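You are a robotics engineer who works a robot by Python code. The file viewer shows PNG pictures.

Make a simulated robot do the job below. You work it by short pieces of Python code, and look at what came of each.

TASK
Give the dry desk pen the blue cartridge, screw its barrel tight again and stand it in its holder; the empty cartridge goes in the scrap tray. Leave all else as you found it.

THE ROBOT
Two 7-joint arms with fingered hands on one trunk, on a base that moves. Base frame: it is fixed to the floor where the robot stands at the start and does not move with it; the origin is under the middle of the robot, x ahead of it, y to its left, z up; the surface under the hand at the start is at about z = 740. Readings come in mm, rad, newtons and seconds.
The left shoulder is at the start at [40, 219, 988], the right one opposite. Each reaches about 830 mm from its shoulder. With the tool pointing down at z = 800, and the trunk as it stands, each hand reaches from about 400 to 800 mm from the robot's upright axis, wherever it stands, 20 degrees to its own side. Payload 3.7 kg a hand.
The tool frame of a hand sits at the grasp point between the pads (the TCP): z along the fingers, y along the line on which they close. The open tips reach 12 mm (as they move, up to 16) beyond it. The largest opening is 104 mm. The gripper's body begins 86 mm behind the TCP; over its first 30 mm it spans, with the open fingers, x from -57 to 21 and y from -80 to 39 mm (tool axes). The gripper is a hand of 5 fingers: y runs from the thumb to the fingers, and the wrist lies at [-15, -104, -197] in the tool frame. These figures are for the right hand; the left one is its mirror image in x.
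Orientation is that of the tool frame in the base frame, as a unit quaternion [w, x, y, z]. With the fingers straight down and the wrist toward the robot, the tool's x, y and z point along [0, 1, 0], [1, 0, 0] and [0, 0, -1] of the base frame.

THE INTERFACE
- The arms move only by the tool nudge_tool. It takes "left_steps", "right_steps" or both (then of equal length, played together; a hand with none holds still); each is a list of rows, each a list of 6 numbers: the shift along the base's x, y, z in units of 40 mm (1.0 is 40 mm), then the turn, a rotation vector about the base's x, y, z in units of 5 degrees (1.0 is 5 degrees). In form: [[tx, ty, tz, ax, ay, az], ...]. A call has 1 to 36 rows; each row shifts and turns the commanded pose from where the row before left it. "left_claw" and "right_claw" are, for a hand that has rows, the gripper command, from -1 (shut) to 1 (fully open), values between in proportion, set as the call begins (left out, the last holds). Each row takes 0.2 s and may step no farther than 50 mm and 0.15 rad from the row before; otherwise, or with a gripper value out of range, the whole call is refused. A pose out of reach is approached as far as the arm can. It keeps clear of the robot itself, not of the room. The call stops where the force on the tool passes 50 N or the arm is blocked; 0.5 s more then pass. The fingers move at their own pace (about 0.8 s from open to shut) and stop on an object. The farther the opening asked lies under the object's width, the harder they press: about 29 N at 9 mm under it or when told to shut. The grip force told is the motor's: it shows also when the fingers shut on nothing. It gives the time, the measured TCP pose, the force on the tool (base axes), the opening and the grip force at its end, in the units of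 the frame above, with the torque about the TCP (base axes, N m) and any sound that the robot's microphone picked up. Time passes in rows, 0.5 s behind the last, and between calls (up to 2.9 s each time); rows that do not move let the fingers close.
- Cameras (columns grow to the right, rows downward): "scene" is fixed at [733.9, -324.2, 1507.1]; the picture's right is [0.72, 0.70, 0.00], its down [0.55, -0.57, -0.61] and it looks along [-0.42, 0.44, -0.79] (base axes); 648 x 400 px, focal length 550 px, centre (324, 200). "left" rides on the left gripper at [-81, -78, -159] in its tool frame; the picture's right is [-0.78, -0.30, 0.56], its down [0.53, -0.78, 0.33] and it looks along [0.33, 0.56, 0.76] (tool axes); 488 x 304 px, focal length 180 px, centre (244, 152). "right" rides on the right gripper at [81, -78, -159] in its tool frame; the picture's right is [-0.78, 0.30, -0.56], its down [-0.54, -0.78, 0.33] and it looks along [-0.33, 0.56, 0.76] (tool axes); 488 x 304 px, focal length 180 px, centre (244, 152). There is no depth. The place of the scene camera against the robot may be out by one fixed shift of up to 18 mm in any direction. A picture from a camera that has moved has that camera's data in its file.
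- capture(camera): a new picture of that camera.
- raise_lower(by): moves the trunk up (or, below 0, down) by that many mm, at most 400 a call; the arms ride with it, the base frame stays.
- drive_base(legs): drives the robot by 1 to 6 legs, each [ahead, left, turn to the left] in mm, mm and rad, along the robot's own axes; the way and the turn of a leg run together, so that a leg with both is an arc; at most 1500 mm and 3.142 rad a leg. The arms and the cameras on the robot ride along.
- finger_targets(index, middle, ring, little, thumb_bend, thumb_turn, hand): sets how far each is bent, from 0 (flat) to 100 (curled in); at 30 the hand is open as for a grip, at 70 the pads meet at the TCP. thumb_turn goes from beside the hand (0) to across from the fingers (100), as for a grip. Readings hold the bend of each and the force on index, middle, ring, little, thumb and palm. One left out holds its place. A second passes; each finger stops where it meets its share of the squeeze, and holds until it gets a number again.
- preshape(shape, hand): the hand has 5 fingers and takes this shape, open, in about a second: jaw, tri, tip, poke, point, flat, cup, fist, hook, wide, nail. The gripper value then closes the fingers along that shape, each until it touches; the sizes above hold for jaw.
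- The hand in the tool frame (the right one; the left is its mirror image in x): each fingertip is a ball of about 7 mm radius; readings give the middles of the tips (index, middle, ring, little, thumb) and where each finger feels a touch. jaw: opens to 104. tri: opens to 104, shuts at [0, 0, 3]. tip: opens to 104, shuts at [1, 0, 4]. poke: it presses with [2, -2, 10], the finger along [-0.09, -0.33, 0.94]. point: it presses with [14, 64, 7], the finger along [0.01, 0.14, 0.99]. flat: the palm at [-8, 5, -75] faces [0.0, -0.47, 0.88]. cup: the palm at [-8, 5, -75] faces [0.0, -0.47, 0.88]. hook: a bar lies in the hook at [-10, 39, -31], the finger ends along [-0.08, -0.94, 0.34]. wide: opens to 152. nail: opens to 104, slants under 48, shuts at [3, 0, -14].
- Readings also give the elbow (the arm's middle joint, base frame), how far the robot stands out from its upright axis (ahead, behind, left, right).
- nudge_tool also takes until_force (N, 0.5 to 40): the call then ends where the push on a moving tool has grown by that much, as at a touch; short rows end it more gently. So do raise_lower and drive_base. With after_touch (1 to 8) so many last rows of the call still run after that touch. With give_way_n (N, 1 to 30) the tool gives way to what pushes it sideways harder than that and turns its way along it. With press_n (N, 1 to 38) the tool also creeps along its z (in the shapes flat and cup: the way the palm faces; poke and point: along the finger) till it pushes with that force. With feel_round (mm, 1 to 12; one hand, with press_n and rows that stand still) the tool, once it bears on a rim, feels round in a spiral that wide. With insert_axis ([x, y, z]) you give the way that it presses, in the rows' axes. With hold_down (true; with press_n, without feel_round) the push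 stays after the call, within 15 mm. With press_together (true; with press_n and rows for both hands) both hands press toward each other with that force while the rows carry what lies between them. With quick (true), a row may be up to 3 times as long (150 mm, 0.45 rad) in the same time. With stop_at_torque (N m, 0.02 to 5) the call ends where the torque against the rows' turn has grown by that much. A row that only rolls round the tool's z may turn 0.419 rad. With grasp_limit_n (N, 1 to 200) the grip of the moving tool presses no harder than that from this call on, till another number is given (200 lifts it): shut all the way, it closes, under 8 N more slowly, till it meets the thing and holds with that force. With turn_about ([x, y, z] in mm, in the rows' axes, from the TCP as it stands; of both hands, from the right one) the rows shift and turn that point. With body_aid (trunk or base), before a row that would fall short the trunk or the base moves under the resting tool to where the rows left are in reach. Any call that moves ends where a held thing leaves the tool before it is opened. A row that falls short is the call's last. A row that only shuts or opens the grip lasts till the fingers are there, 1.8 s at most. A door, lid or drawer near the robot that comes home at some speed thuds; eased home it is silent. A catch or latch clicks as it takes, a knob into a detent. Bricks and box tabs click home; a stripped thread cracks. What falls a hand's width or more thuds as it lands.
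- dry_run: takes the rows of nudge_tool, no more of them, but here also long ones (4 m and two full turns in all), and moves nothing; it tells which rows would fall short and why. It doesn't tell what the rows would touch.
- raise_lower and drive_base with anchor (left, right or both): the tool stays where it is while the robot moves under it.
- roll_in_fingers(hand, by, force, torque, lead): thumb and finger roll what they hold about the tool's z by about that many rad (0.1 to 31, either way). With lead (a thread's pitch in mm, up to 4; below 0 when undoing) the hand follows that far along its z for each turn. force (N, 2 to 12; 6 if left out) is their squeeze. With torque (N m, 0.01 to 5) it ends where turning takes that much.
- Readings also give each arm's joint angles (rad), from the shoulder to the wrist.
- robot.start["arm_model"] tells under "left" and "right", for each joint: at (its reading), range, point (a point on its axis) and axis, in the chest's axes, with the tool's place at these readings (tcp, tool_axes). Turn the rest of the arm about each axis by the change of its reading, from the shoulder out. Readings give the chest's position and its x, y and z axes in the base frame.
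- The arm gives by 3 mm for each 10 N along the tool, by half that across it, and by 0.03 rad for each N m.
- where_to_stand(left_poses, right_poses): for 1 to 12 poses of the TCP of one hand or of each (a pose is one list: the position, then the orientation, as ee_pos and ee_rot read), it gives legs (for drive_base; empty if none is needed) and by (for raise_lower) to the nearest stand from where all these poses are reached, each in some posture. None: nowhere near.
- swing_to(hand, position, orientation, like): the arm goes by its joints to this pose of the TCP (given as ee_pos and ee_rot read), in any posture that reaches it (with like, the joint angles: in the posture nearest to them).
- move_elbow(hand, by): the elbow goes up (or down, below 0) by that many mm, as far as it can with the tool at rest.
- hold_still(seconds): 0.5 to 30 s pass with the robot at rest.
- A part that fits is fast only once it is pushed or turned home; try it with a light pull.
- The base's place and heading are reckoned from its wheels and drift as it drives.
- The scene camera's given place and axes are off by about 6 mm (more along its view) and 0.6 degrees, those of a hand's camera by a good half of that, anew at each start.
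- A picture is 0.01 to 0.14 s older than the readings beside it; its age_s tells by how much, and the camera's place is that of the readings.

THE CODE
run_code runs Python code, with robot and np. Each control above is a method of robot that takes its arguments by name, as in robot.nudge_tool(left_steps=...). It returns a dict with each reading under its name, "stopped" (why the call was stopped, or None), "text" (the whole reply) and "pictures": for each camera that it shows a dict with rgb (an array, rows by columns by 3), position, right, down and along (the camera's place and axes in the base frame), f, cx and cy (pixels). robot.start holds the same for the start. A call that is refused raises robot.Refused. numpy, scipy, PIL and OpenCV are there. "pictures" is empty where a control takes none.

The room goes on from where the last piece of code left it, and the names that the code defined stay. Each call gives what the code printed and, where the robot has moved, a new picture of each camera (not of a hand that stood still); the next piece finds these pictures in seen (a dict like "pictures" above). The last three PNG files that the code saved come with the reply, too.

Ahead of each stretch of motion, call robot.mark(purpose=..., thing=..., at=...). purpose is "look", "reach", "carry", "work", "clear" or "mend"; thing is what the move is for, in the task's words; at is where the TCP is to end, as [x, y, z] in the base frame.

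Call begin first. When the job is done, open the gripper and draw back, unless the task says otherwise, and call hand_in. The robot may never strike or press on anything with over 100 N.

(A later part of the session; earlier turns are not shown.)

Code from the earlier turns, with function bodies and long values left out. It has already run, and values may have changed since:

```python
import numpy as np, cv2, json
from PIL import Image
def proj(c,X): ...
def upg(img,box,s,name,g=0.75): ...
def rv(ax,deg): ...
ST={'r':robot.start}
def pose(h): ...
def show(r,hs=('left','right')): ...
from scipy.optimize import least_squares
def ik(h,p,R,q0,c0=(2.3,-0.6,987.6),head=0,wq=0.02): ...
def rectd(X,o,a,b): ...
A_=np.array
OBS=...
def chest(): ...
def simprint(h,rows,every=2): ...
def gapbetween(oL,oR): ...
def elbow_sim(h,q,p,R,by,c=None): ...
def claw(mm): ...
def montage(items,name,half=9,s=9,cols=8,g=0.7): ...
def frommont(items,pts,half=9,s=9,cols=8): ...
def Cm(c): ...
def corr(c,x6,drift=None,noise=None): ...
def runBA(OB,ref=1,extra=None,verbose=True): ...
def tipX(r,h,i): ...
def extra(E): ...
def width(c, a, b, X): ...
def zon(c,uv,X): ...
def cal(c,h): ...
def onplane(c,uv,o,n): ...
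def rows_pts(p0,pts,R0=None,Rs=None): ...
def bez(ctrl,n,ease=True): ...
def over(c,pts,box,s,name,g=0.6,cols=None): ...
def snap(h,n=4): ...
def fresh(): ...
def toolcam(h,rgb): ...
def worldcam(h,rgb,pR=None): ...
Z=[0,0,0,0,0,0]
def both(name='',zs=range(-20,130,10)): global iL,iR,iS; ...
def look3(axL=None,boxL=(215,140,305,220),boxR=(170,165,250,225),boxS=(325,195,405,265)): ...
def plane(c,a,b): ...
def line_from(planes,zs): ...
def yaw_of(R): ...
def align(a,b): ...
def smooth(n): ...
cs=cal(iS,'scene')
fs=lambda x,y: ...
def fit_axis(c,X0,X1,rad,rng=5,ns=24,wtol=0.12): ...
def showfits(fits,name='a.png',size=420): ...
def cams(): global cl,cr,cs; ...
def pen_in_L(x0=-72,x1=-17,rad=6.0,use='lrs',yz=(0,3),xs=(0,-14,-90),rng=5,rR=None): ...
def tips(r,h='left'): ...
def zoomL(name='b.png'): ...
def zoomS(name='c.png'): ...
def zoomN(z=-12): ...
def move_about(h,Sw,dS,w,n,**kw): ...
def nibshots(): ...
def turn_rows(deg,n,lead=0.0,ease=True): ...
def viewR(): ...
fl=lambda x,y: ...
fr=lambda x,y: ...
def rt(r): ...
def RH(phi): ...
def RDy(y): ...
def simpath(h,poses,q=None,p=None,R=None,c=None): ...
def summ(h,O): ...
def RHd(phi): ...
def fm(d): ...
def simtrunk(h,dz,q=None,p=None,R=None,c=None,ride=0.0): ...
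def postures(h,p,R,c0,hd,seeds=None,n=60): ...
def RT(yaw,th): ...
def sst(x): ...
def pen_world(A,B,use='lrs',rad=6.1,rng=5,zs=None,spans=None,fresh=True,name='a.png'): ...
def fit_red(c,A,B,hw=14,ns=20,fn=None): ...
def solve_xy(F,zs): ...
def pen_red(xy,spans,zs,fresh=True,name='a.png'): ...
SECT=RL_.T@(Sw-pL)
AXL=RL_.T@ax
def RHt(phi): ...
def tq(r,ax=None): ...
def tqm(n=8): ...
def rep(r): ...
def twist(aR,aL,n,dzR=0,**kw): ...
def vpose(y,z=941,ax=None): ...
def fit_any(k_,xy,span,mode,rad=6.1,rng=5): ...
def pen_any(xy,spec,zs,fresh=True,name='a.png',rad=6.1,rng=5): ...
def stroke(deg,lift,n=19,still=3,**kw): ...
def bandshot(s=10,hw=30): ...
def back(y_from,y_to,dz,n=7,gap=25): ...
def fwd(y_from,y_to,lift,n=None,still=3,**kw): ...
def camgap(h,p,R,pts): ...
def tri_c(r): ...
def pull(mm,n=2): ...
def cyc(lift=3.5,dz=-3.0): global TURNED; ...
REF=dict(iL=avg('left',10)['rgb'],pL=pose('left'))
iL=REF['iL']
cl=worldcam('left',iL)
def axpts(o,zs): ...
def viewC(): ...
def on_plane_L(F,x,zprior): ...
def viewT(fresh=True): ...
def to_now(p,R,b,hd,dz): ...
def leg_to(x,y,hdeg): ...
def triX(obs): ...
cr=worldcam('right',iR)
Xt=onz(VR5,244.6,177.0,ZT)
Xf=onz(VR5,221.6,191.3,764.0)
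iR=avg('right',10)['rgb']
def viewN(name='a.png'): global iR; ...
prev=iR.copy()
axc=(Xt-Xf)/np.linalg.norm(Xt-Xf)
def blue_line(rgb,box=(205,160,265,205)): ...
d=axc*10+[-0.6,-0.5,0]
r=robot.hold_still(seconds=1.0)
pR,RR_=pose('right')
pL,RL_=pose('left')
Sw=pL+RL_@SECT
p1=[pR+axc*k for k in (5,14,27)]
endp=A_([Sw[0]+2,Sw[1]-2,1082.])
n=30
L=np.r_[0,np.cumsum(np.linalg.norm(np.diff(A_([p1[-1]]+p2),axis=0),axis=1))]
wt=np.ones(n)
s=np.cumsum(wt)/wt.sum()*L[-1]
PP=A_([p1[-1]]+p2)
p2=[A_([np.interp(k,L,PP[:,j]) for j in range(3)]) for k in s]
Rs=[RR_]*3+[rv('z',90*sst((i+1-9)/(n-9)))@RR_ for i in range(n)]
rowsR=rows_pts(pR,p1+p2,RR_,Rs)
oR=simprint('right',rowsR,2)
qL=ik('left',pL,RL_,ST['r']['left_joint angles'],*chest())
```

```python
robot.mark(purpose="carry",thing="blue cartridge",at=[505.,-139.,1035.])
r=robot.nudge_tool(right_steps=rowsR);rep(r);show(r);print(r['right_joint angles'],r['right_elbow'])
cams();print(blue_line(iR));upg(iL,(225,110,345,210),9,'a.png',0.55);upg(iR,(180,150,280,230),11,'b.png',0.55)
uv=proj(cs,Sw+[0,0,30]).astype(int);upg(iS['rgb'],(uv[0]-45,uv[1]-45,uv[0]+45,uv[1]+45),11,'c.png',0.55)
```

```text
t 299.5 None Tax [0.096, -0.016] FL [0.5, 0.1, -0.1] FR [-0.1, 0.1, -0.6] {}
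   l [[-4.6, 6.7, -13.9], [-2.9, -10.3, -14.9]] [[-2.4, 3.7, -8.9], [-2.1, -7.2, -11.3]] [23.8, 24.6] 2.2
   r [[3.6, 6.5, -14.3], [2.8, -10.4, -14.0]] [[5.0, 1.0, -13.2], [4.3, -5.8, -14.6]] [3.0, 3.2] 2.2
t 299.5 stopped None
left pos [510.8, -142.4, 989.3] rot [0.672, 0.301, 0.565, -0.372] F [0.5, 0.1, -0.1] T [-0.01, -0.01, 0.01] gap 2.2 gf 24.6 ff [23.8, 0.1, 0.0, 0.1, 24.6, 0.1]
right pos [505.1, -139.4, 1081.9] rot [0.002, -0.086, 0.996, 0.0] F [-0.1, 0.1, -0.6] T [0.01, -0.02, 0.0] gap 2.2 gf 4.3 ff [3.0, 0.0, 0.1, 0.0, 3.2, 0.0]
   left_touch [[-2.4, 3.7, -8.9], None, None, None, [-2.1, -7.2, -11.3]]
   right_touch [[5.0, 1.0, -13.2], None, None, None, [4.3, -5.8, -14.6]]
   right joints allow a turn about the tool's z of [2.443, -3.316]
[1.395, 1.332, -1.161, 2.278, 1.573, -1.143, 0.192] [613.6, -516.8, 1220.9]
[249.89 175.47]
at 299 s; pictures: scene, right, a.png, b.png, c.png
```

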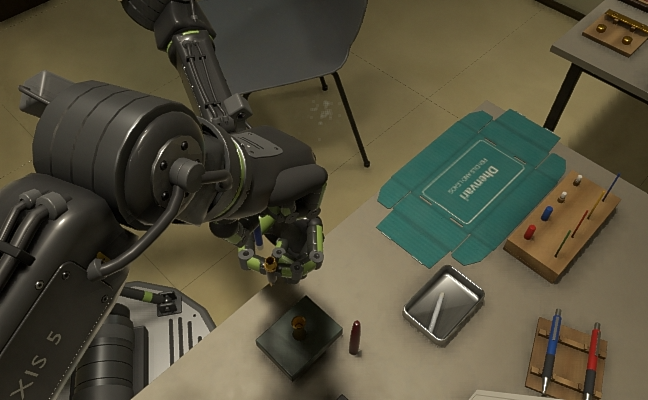

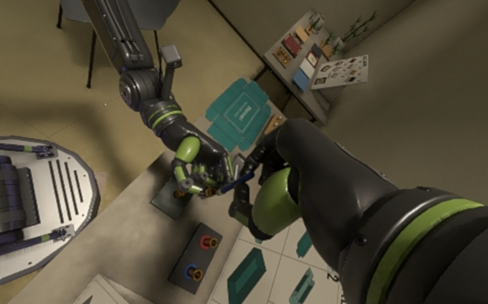

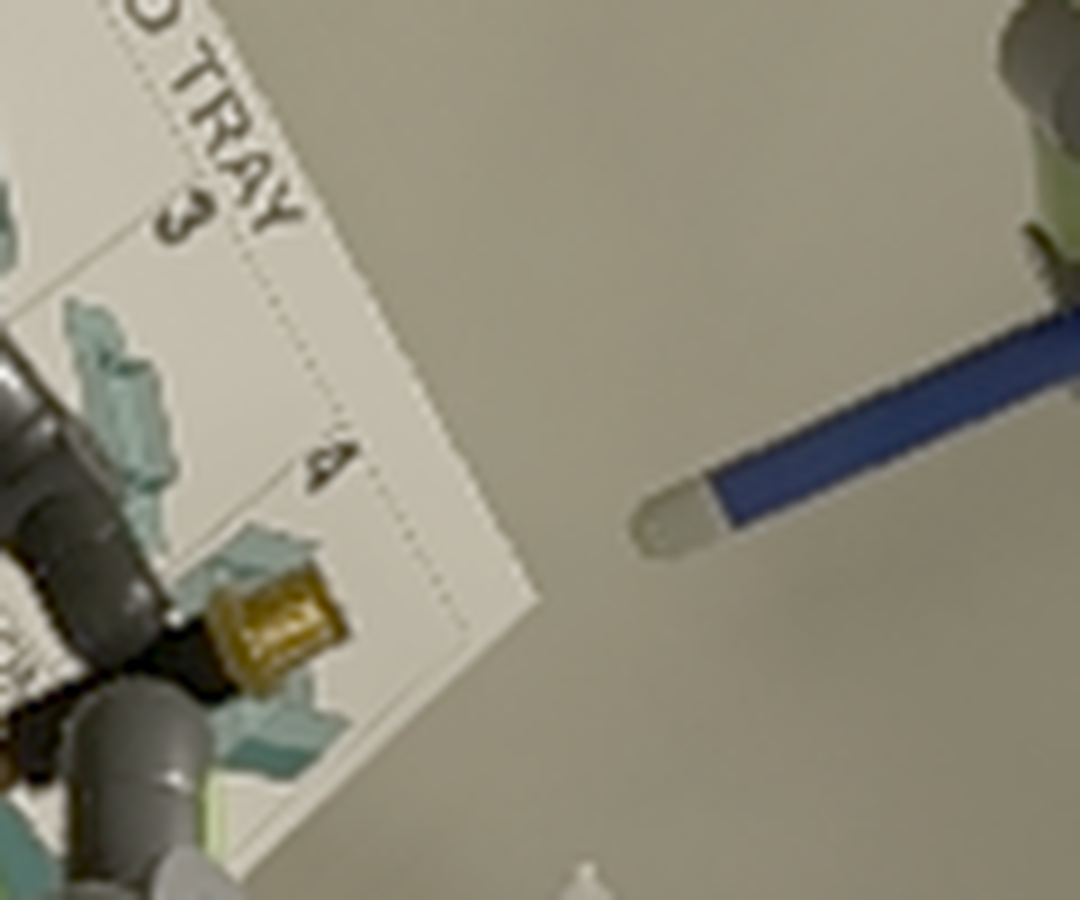

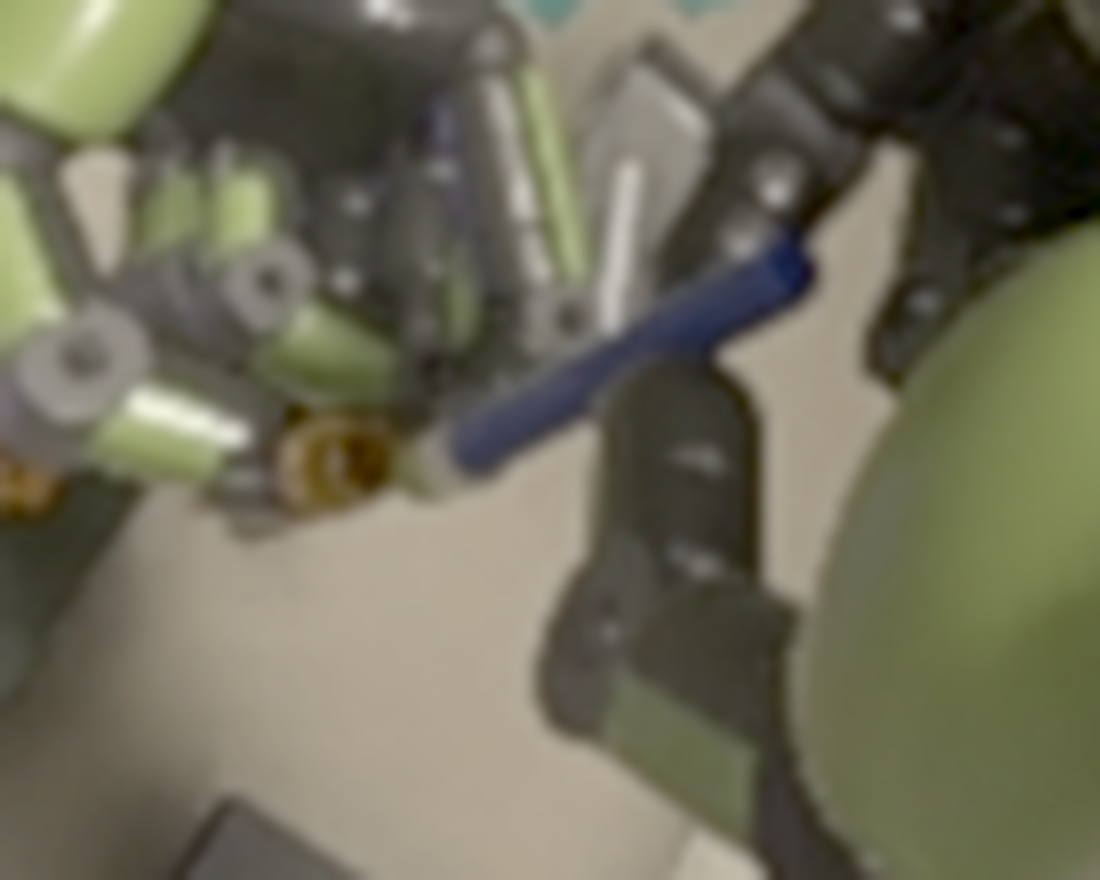

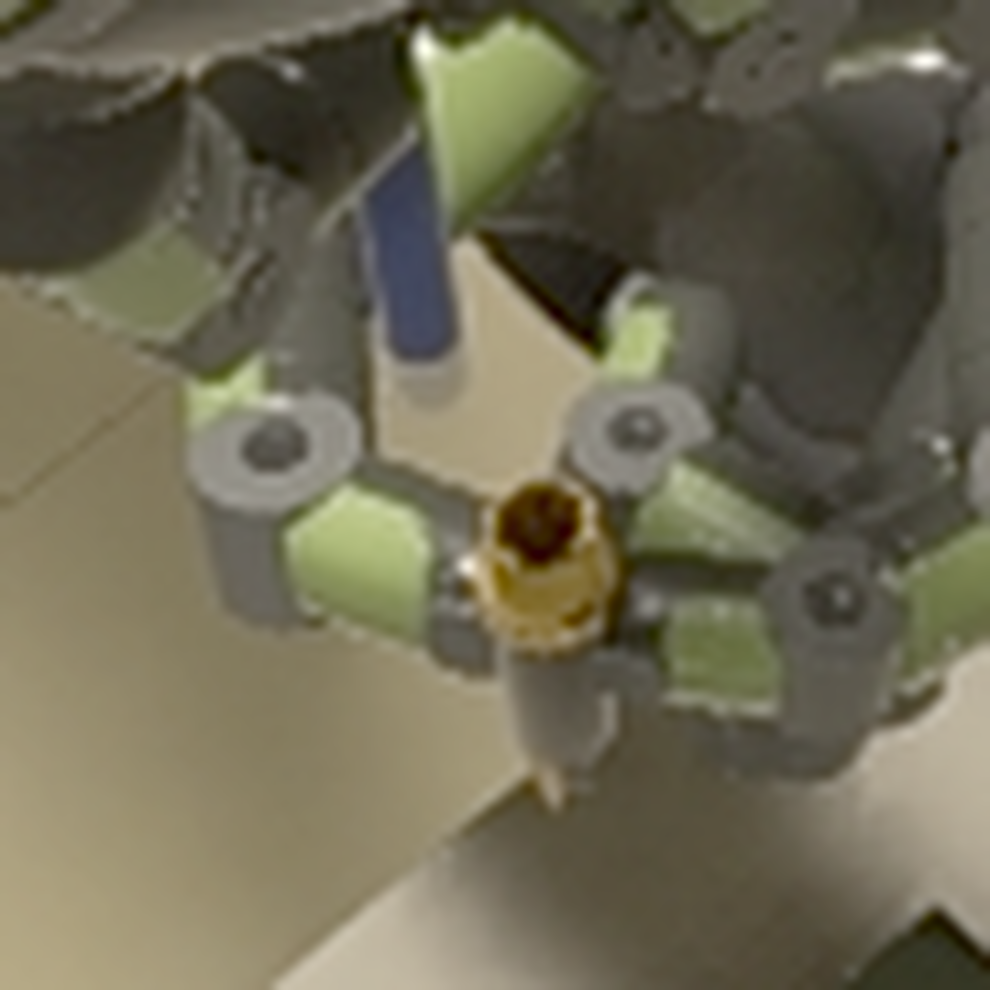

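```python
def triW(obs,X0):
    def f(X): return np.concatenate([proj(c,X)-A_(uv) for c,uv in obs])
    s=least_squares(f,A_(X0,float));return s.x,f(s.x).round(2)
pR,RR_=pose('right');pL,RL_=pose('left')
SK,e=triW([(cl,(262.0,176.7)),(cr,(212.9,191.6))],Sw);print('socket',SK.round(1),e,(RL_.T@(SK-pL)).round(1))
BE,e=triW([(cl,(305.2,165.7)),(cr,(222.9,190.6))],Sw);print('blue end',BE.round(1),e,(RR_.T@(BE-pR)).round(1))
u0=uv-45
print('scene: socket pred',proj(cs,SK)-u0-A_([540,522])/11,' blue end',proj(cs,BE)-u0-A_([420,338])/11)
blue=lambda im: im[...,2]-0.5*(im[...,0]+im[...,1])
GP=pR+RR_@[6,-1,-13.5]
FB=[fit_red(cl,BE+(GP-BE)*0.08,BE+(GP-BE)*0.75,fn=blue),fit_red(cr,BE+(GP-BE)*0.1,BE+(GP-BE)*1.25,fn=blue,ns=30)];showfits(FB,'a.png');print([(f_['off'],f_['k']) for f_ in FB])
oB=solve_xy(FB,(BE[2]-10,BE[2],GP[2]));dB=oB[-1]-oB[0];dB/=np.linalg.norm(dB);print('cartridge dir',dB.round(3),[(RR_.T@(o-pR)).round(1) for o in oB])
# section axis in the left picture
upg(iL,(218,160,275,207),20,'b.png',0.5)
over(cl,[pL+RL_@(SECT+AXL*k) for k in (-30,-15,-8,0,10,22)]+[SK],(218,160,275,207),20,'b.png',0.5)
```

```text
socket [ 503.4 -135.8 1013. ] [-0.    0.12  0.16 -0.05] [-25.   -3.   -5.1]
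blue end [ 501.6 -143.6 1053.2] [-0.01  0.09  0.11 -0.04] [ 4.2 -3.6 28.7]
scene: socket pred [-2.09004651  1.45666363]  blue end [-1.99649964  0.78008211]
[((np.float64(0.2), np.float64(0.6)), (3.3, 20)), ((np.float64(-0.2), np.float64(-0.9)), (2.2, 30))]
z 1043.165080349719 [ 502.2 -144.2] res [ 0. -0.]
z 1053.165080349719 [ 501.5 -143.7] res [ 0. -0.]
z 1095.3763181698112 [ 498.4 -141.6] res [ 0. -0.]
cartridge dir [-0.072  0.05   0.996] [array([ 3.9, -4.2, 38.7]), array([ 4.4, -3.6, 28.7]), array([  6.9,  -1. , -13.5])]
at 299 s; pictures: a.png, b.png
```

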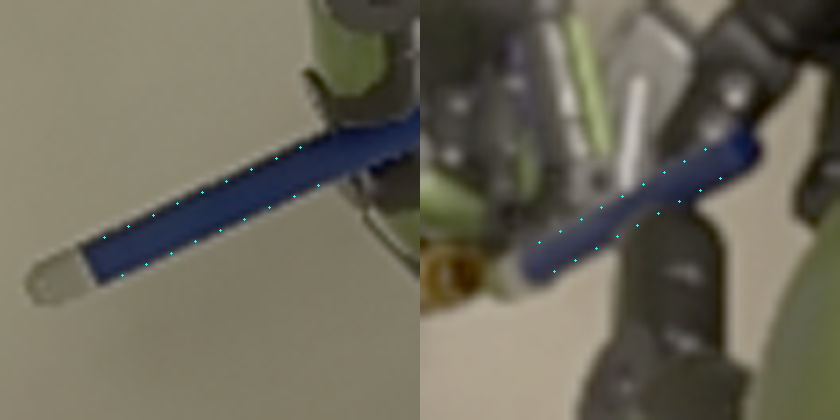

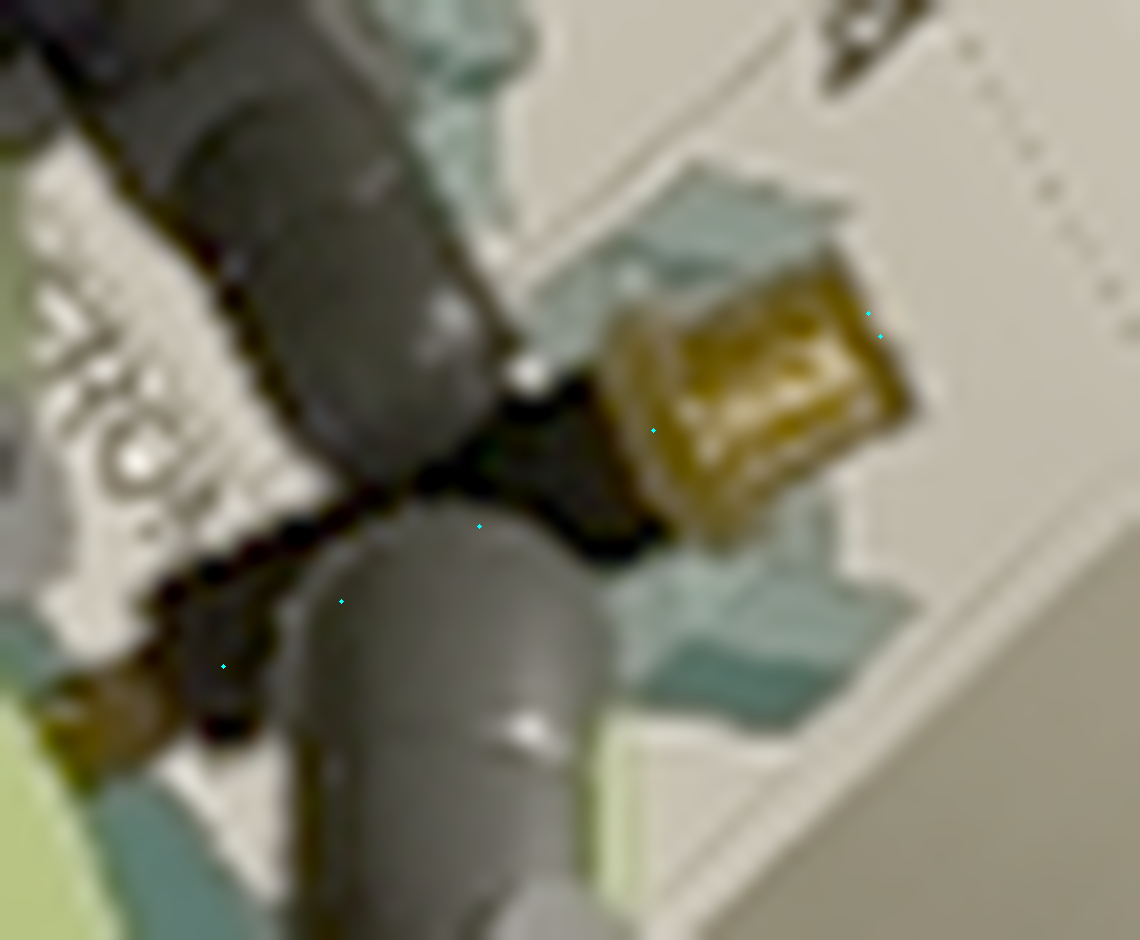

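```python
AXN=A_([-0.987,-0.015,0.16]);AXN/=np.linalg.norm(AXN);aS=RL_@AXN;print(aS.round(3))
TIPW=BE-dB*10;w=align(dB,aS);print(np.degrees(w))
rowsR=move_about('right',TIPW,SK+aS*4.5-TIPW,w,6)
r=robot.nudge_tool(right_steps=rowsR);rep(r);print(r['right_ee_pos'])
cams();print(blue_line(iR));pR,RR_=pose('right');pL,RL_=pose('left')
GP=pR+RR_@[6.9,-1,-13.5];BE=pR+RR_@[4.3,-3.6,28.7]
def meas_blue():
    FB=[fit_red(cl,BE+(GP-BE)*0.08,BE+(GP-BE)*0.75,fn=blue),fit_red(cr,BE+(GP-BE)*0.1,BE+(GP-BE)*1.25,fn=blue,ns=30)];print([(f_['off'],f_['k']) for f_ in FB])
    oB=solve_xy(FB,(SK[2],BE[2],GP[2]));dB=oB[-1]-oB[0];dB/=np.linalg.norm(dB);print('cartridge dir',dB.round(3),'at socket',(oB[0]-SK).round(1));return oB,dB
oB,dB=meas_blue()
pts=[oB[0]+dB*k for k in (0,5,10,15,25,40)]+[SK];cols=[(0,255,255)]*6+[(255,0,255)]
over(cl,pts,(240,145,310,195),15,'a.png',0.5,cols);over(cr,pts,(205,170,255,205),20,'b.png',0.5,cols)
uv=proj(cs,SK).astype(int);upg(iS['rgb'],(uv[0]-22,uv[1]-30,uv[0]+22,uv[1]+18),20,'c.png',0.55)
```

```text
[-0.01   0.018  1.   ]
[ 1.85838486  3.51640114 -0.04272729]
t 301.1 None Tax [-0.007, -0.085] FL [-0.1, 0.0, 0.3] FR [-0.7, 0.7, 0.5] {}
   l [[-4.6, 6.7, -13.9], [-2.9, -10.3, -14.9]] [[-1.9, 3.1, -9.2], [-2.2, -7.2, -11.2]] [23.8, 24.7] 2.2
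   r [[3.6, 6.5, -14.3], [2.8, -10.4, -14.0]] [[4.9, 1.2, -13.6], [4.0, -5.3, -15.3]] [3.1, 3.2] 2.2
[508.9, -132.0, 1055.6]
[250.2  175.53]
[((np.float64(0.5), np.float64(0.5)), (3.1, 20)), ((np.float64(-0.2), np.float64(-0.1)), (2.9, 22))]
z 1013.0403130829312 [ 503.5 -135.6] res [-0. -0.]
z 1026.999096117021 [ 503.3 -135.4] res [ 0. -0.]
z 1069.3514953446627 [ 502.7 -135. ] res [ 0. -0.]
cartridge dir [-0.014  0.01   1.   ] at socket [0.1 0.2 0. ]
at 301 s; pictures: scene, right, a.png, b.png, c.png
```

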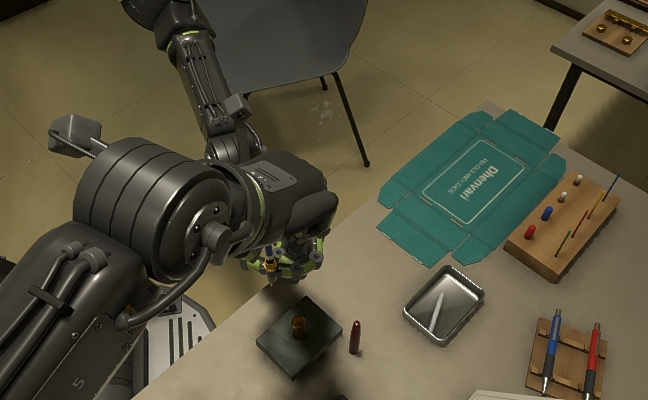

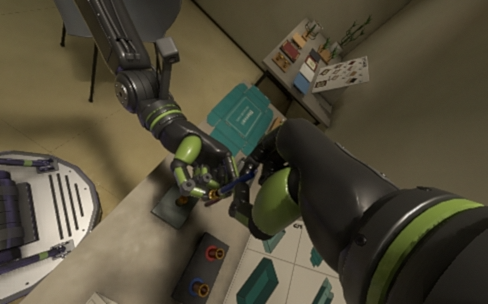

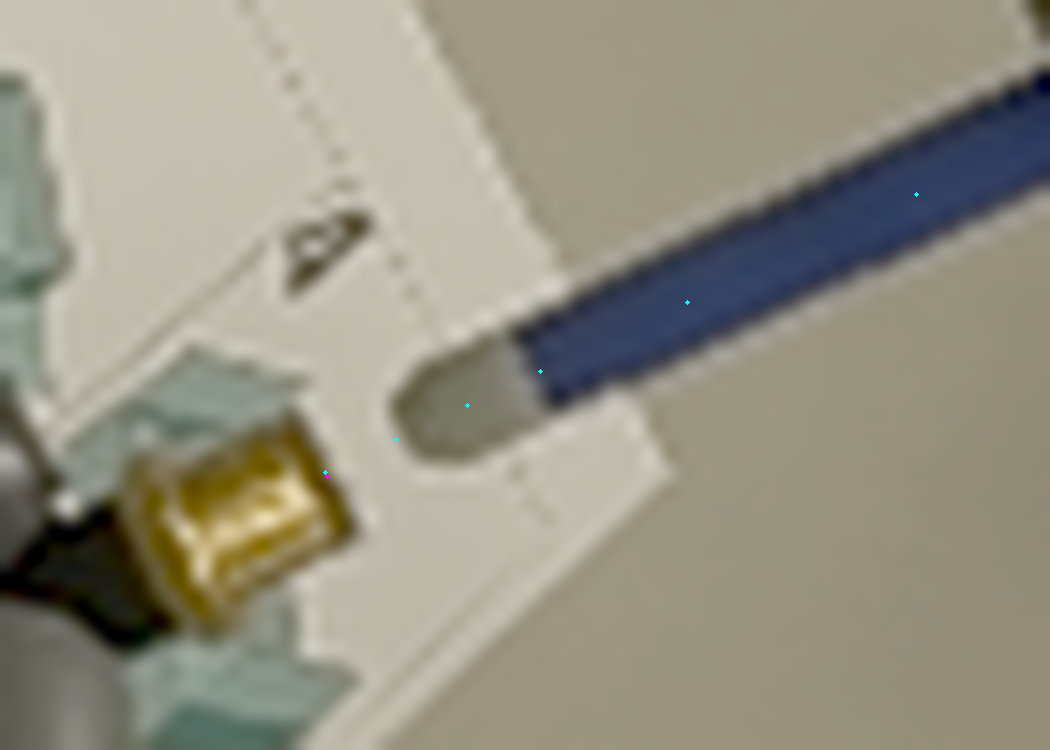

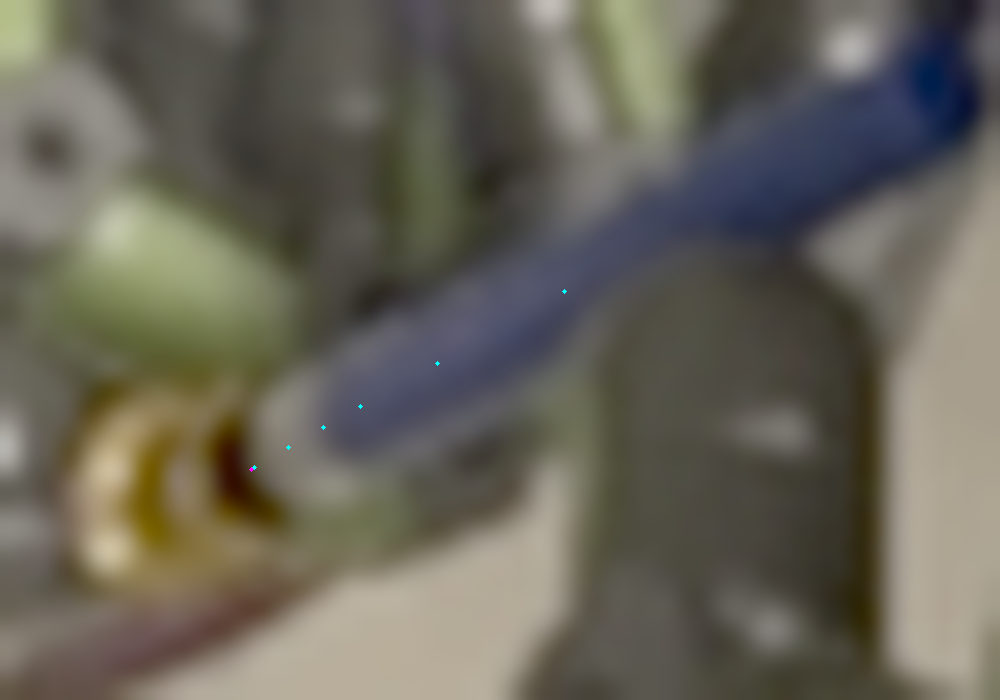

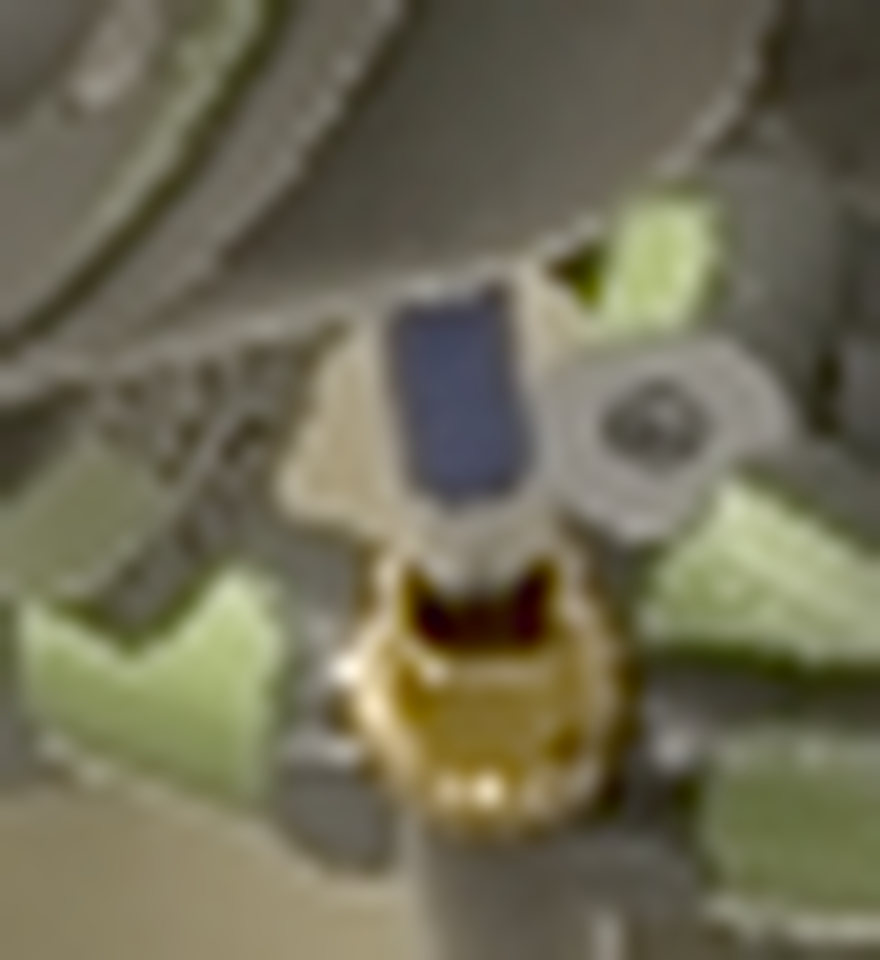

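```python
robot.mark(purpose="work",thing="blue cartridge",at=[509.,-132.,1029.])
dn=-(aS+dB)/2
r=robot.nudge_tool(right_steps=[list(dn*2.0/40)+[0,0,0]]*9+[list(dn*1.2/40)+[0,0,0]]*8,until_force=1.8);rep(r);print(r['right_ee_pos'],r['left_ee_pos'])
def viewI():
    cams();print(blue_line(iR));pL,RL_=pose('left');pts=[pL+RL_@(A_([-25,-3.0,-5.1])+AXN*k) for k in (0,10,20,30,40,51.5)]
    over(cl,pts,(235,135,335,200),11,'a.png',0.5);over(cr,pts,(205,160,265,205),17,'b.png',0.5)
viewI()
```

```text
t 303.3 stopped in row 9 (right hand): the force on the tool changed by as much as was asked; the commanded pose now lies on the row's line, as far along as the tool got Tax [-0.034, 0.096] FL [-0.1, -0.6, -0.2] FR [0.7, -0.6, -0.1] {}
   l [[-4.0, 6.6, -13.0], [-2.9, -10.3, -14.9]] [[-1.0, 3.4, -9.6], [-3.1, -7.3, -11.3]] [23.9, 25.0] 2.2
   r [[3.6, 6.5, -14.3], [2.9, -11.3, -16.0]] [[4.4, 1.0, -13.8], [4.8, -4.6, -15.0]] [3.3, 3.7] 2.4
[509.8, -131.9, 1042.4] [510.7, -142.7, 989.7]
[250.26 175.27]
at 303 s; pictures: scene, right, a.png, b.png
```

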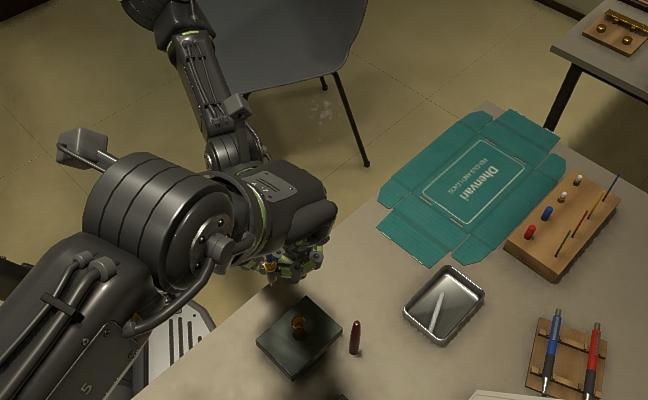

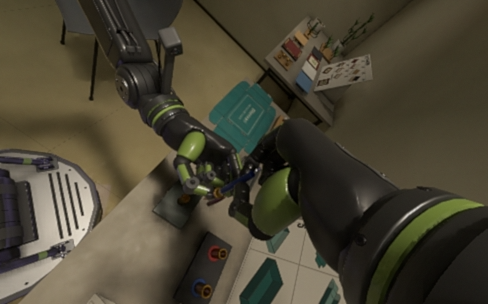

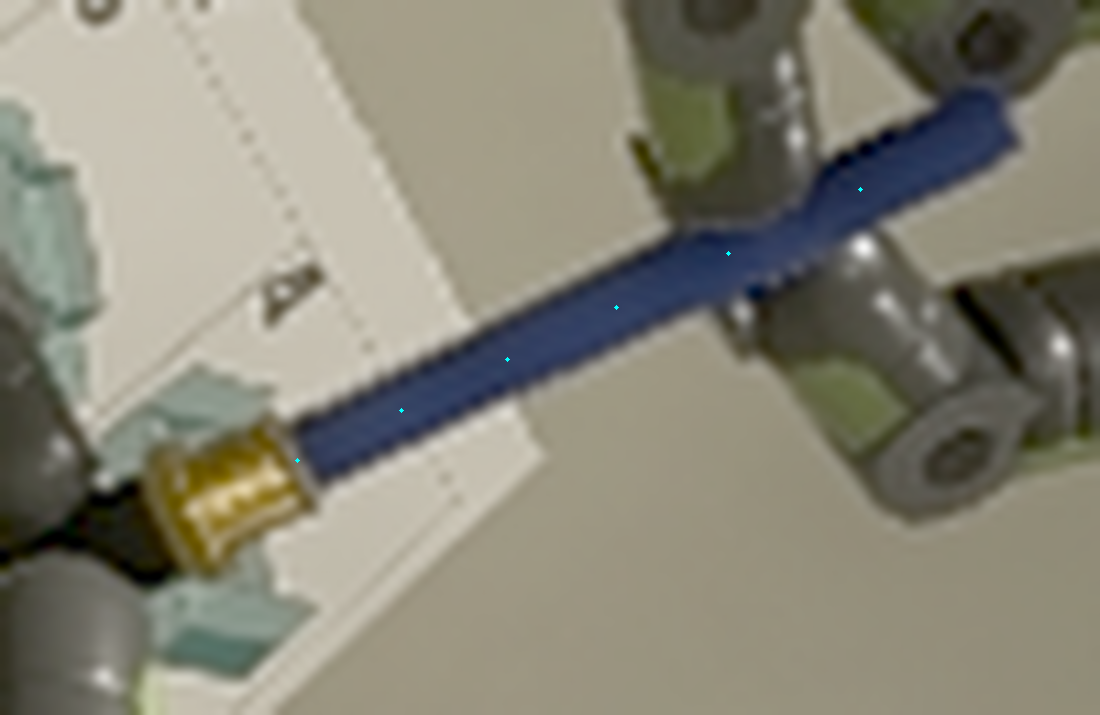

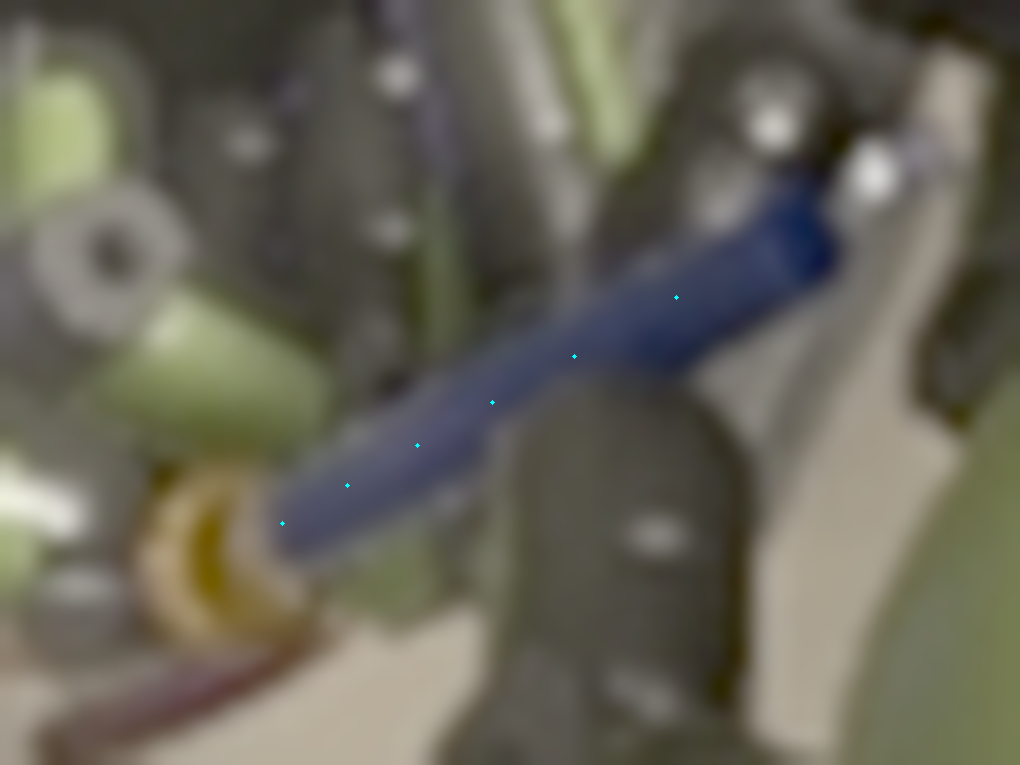

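```python
r=robot.nudge_tool(right_steps=[list(dn*1.3/40)+[0,0,0]]*9,until_force=3.5);rep(r);print(r['right_ee_pos'],r['left_ee_pos'],r.get('heard'));viewI()
```

```text
t 305.7 stopped in row 9 (right hand): the force on the tool changed by as much as was asked; the commanded pose now lies on the row's line, as far along as the tool got Tax [-0.269, 0.024] FL [-1.7, -0.7, -0.4] FR [0.3, 0.6, 1.2] {}
   l [[-4.2, 7.0, -14.4], [-2.0, -11.1, -15.8]] [[-1.8, 2.3, -9.2], [-2.6, -7.3, -10.5]] [23.3, 25.2] 2.2
   r [[4.9, 6.2, -13.2], [3.6, -11.1, -14.9]] [[6.9, 1.4, -9.3], [6.6, -6.2, -12.2]] [7.7, 7.6] 1.1
[509.0, -132.4, 1034.1] [510.7, -143.6, 987.4] None
[249.8  174.65]
at 306 s; pictures: scene, right, a.png, b.png
```

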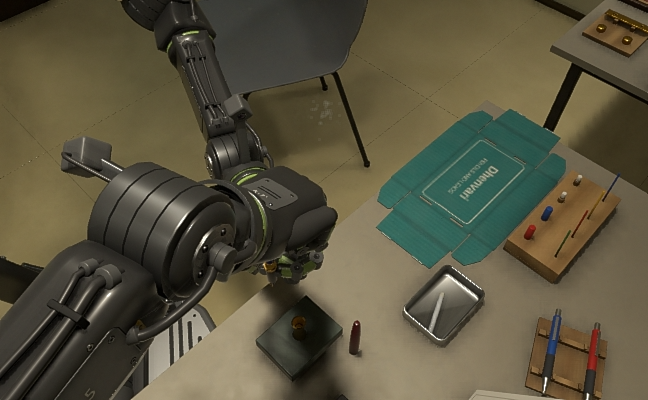

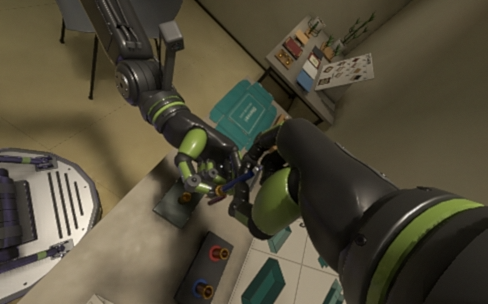

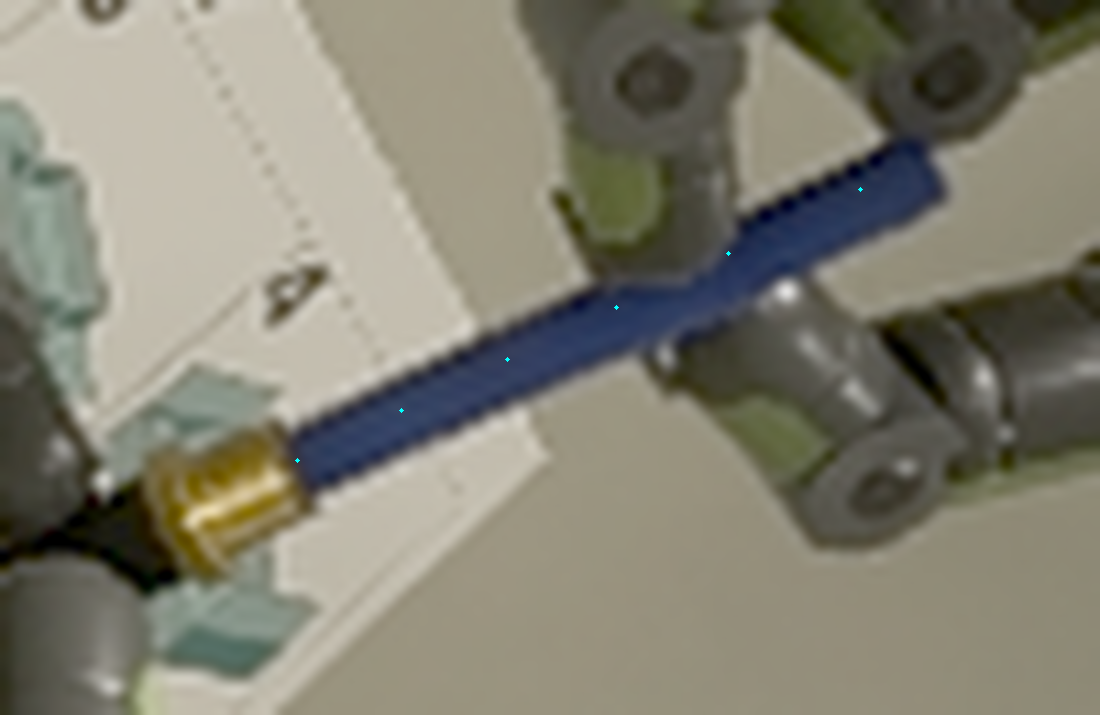

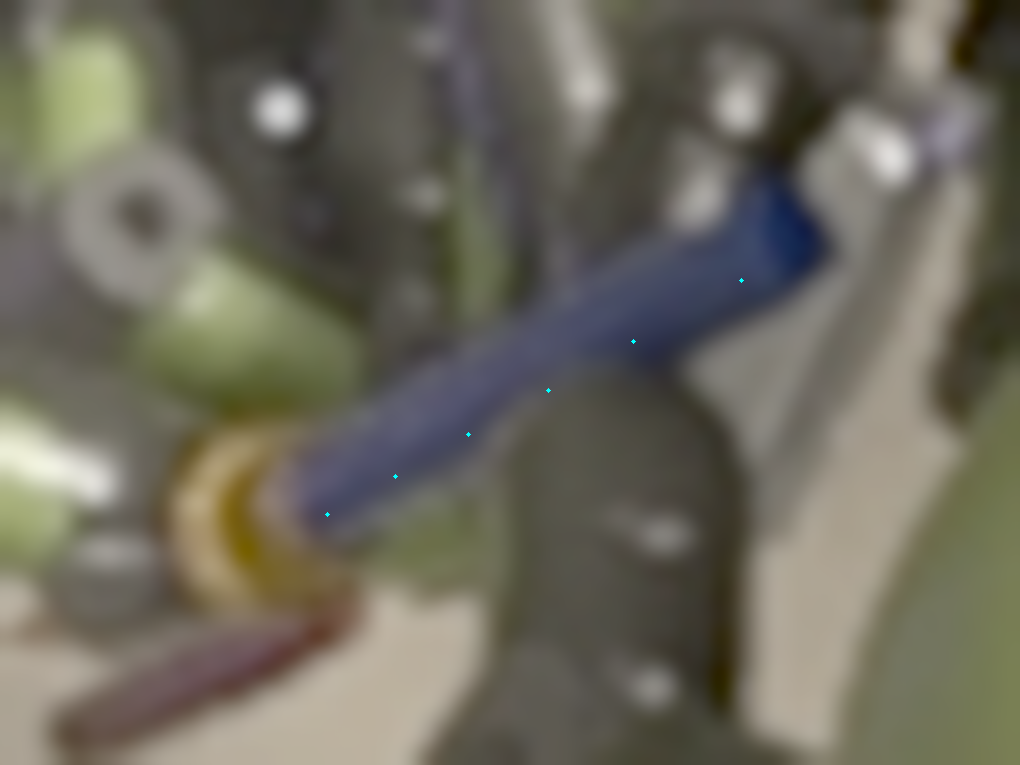

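```python
r=robot.nudge_tool(right_steps=[list(dn*1.0/40)+[0,0,0]]*11,until_force=9);rep(r);print(r['right_ee_pos'],r['left_ee_pos'],r.get('heard'));viewI()
```

```text
t 308.4 None Tax [0.188, -0.022] FL [1.1, 1.2, -6.0] FR [-0.2, 0.0, 5.3] {'heard': 'snap'}
   l [[-4.2, 7.0, -14.4], [-1.6, -10.5, -14.3]] [[-0.8, 2.5, -8.3], [-0.5, -7.4, -10.4]] [22.7, 25.8] 2.0
   r [[4.3, 5.7, -13.9], [3.0, -10.5, -15.4]] [[6.5, 1.5, -9.8], [5.6, -5.6, -11.6]] [9.2, 10.1] 2.5
[509.6, -130.2, 1026.5] [509.6, -141.3, 987.4] snap
[250.45 175.46]
at 308 s; pictures: scene, right, a.png, b.png
```

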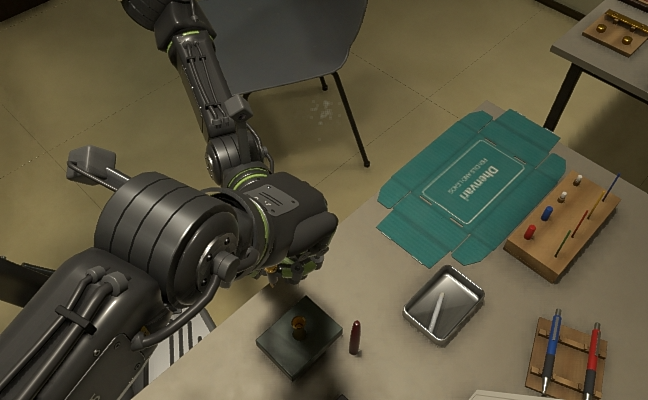

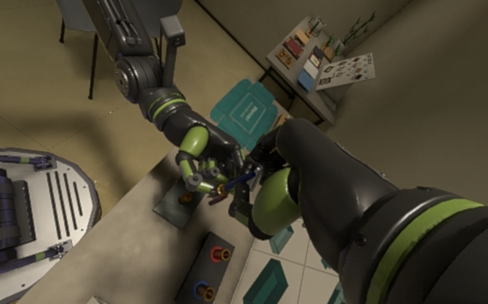

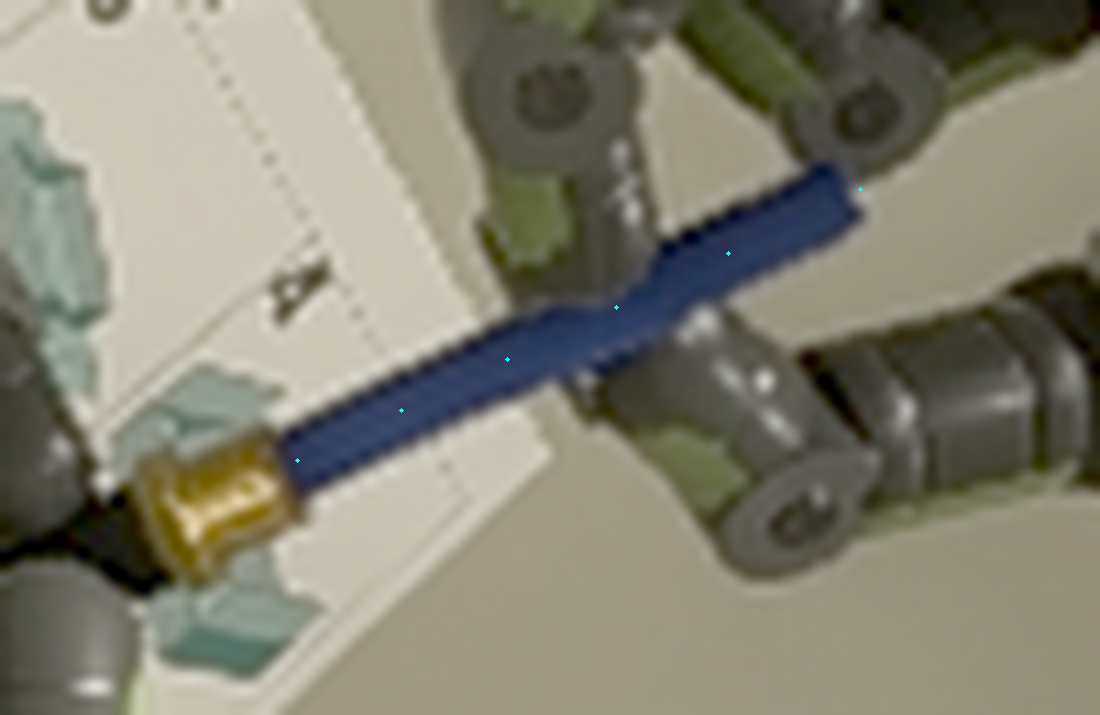

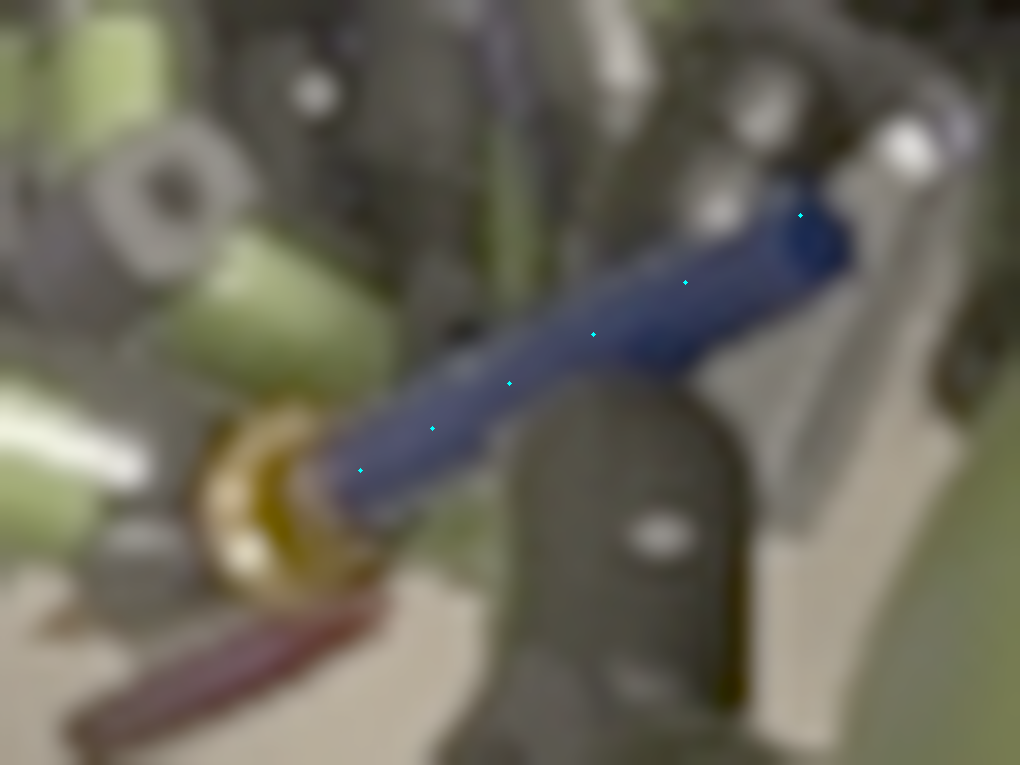

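```python
r=robot.nudge_tool(right_steps=[list(-dn*2.5/40)+[0,0,0]]*2+[Z]*3);rep(r);print(r.get('left_mean force'),r.get('right_mean force'),r['right_ee_pos'],r.get('heard'));viewI()
Image.fromarray(cv2.resize((255*(np.hstack([REF['iL'][135:200,235:335],iL[135:200,235:335]])/255.)**.5).astype(np.uint8),None,fx=8,fy=8,interpolation=cv2.INTER_LANCZOS4)).save('c.png')
```

```text
t 309.5 None Tax [0.023, -0.066] FL [0.2, 0.8, -1.2] FR [-0.7, 0.6, 1.4] {}
   l [[-4.2, 7.0, -14.4], [-1.6, -10.5, -14.3]] [[-0.9, 2.6, -8.8], [-0.4, -7.3, -9.2]] [23.8, 25.6] 2.0
   r [[3.6, 5.0, -13.3], [3.1, -10.5, -15.4]] [[5.4, 0.5, -12.1], [4.3, -4.9, -14.2]] [3.0, 3.8] 1.1
[0.34, 0.61, -0.72] [-0.38, -0.35, 1.02] [509.3, -131.8, 1028.2] None
[250.   175.42]
at 310 s; pictures: scene, a.png, b.png, c.png
```

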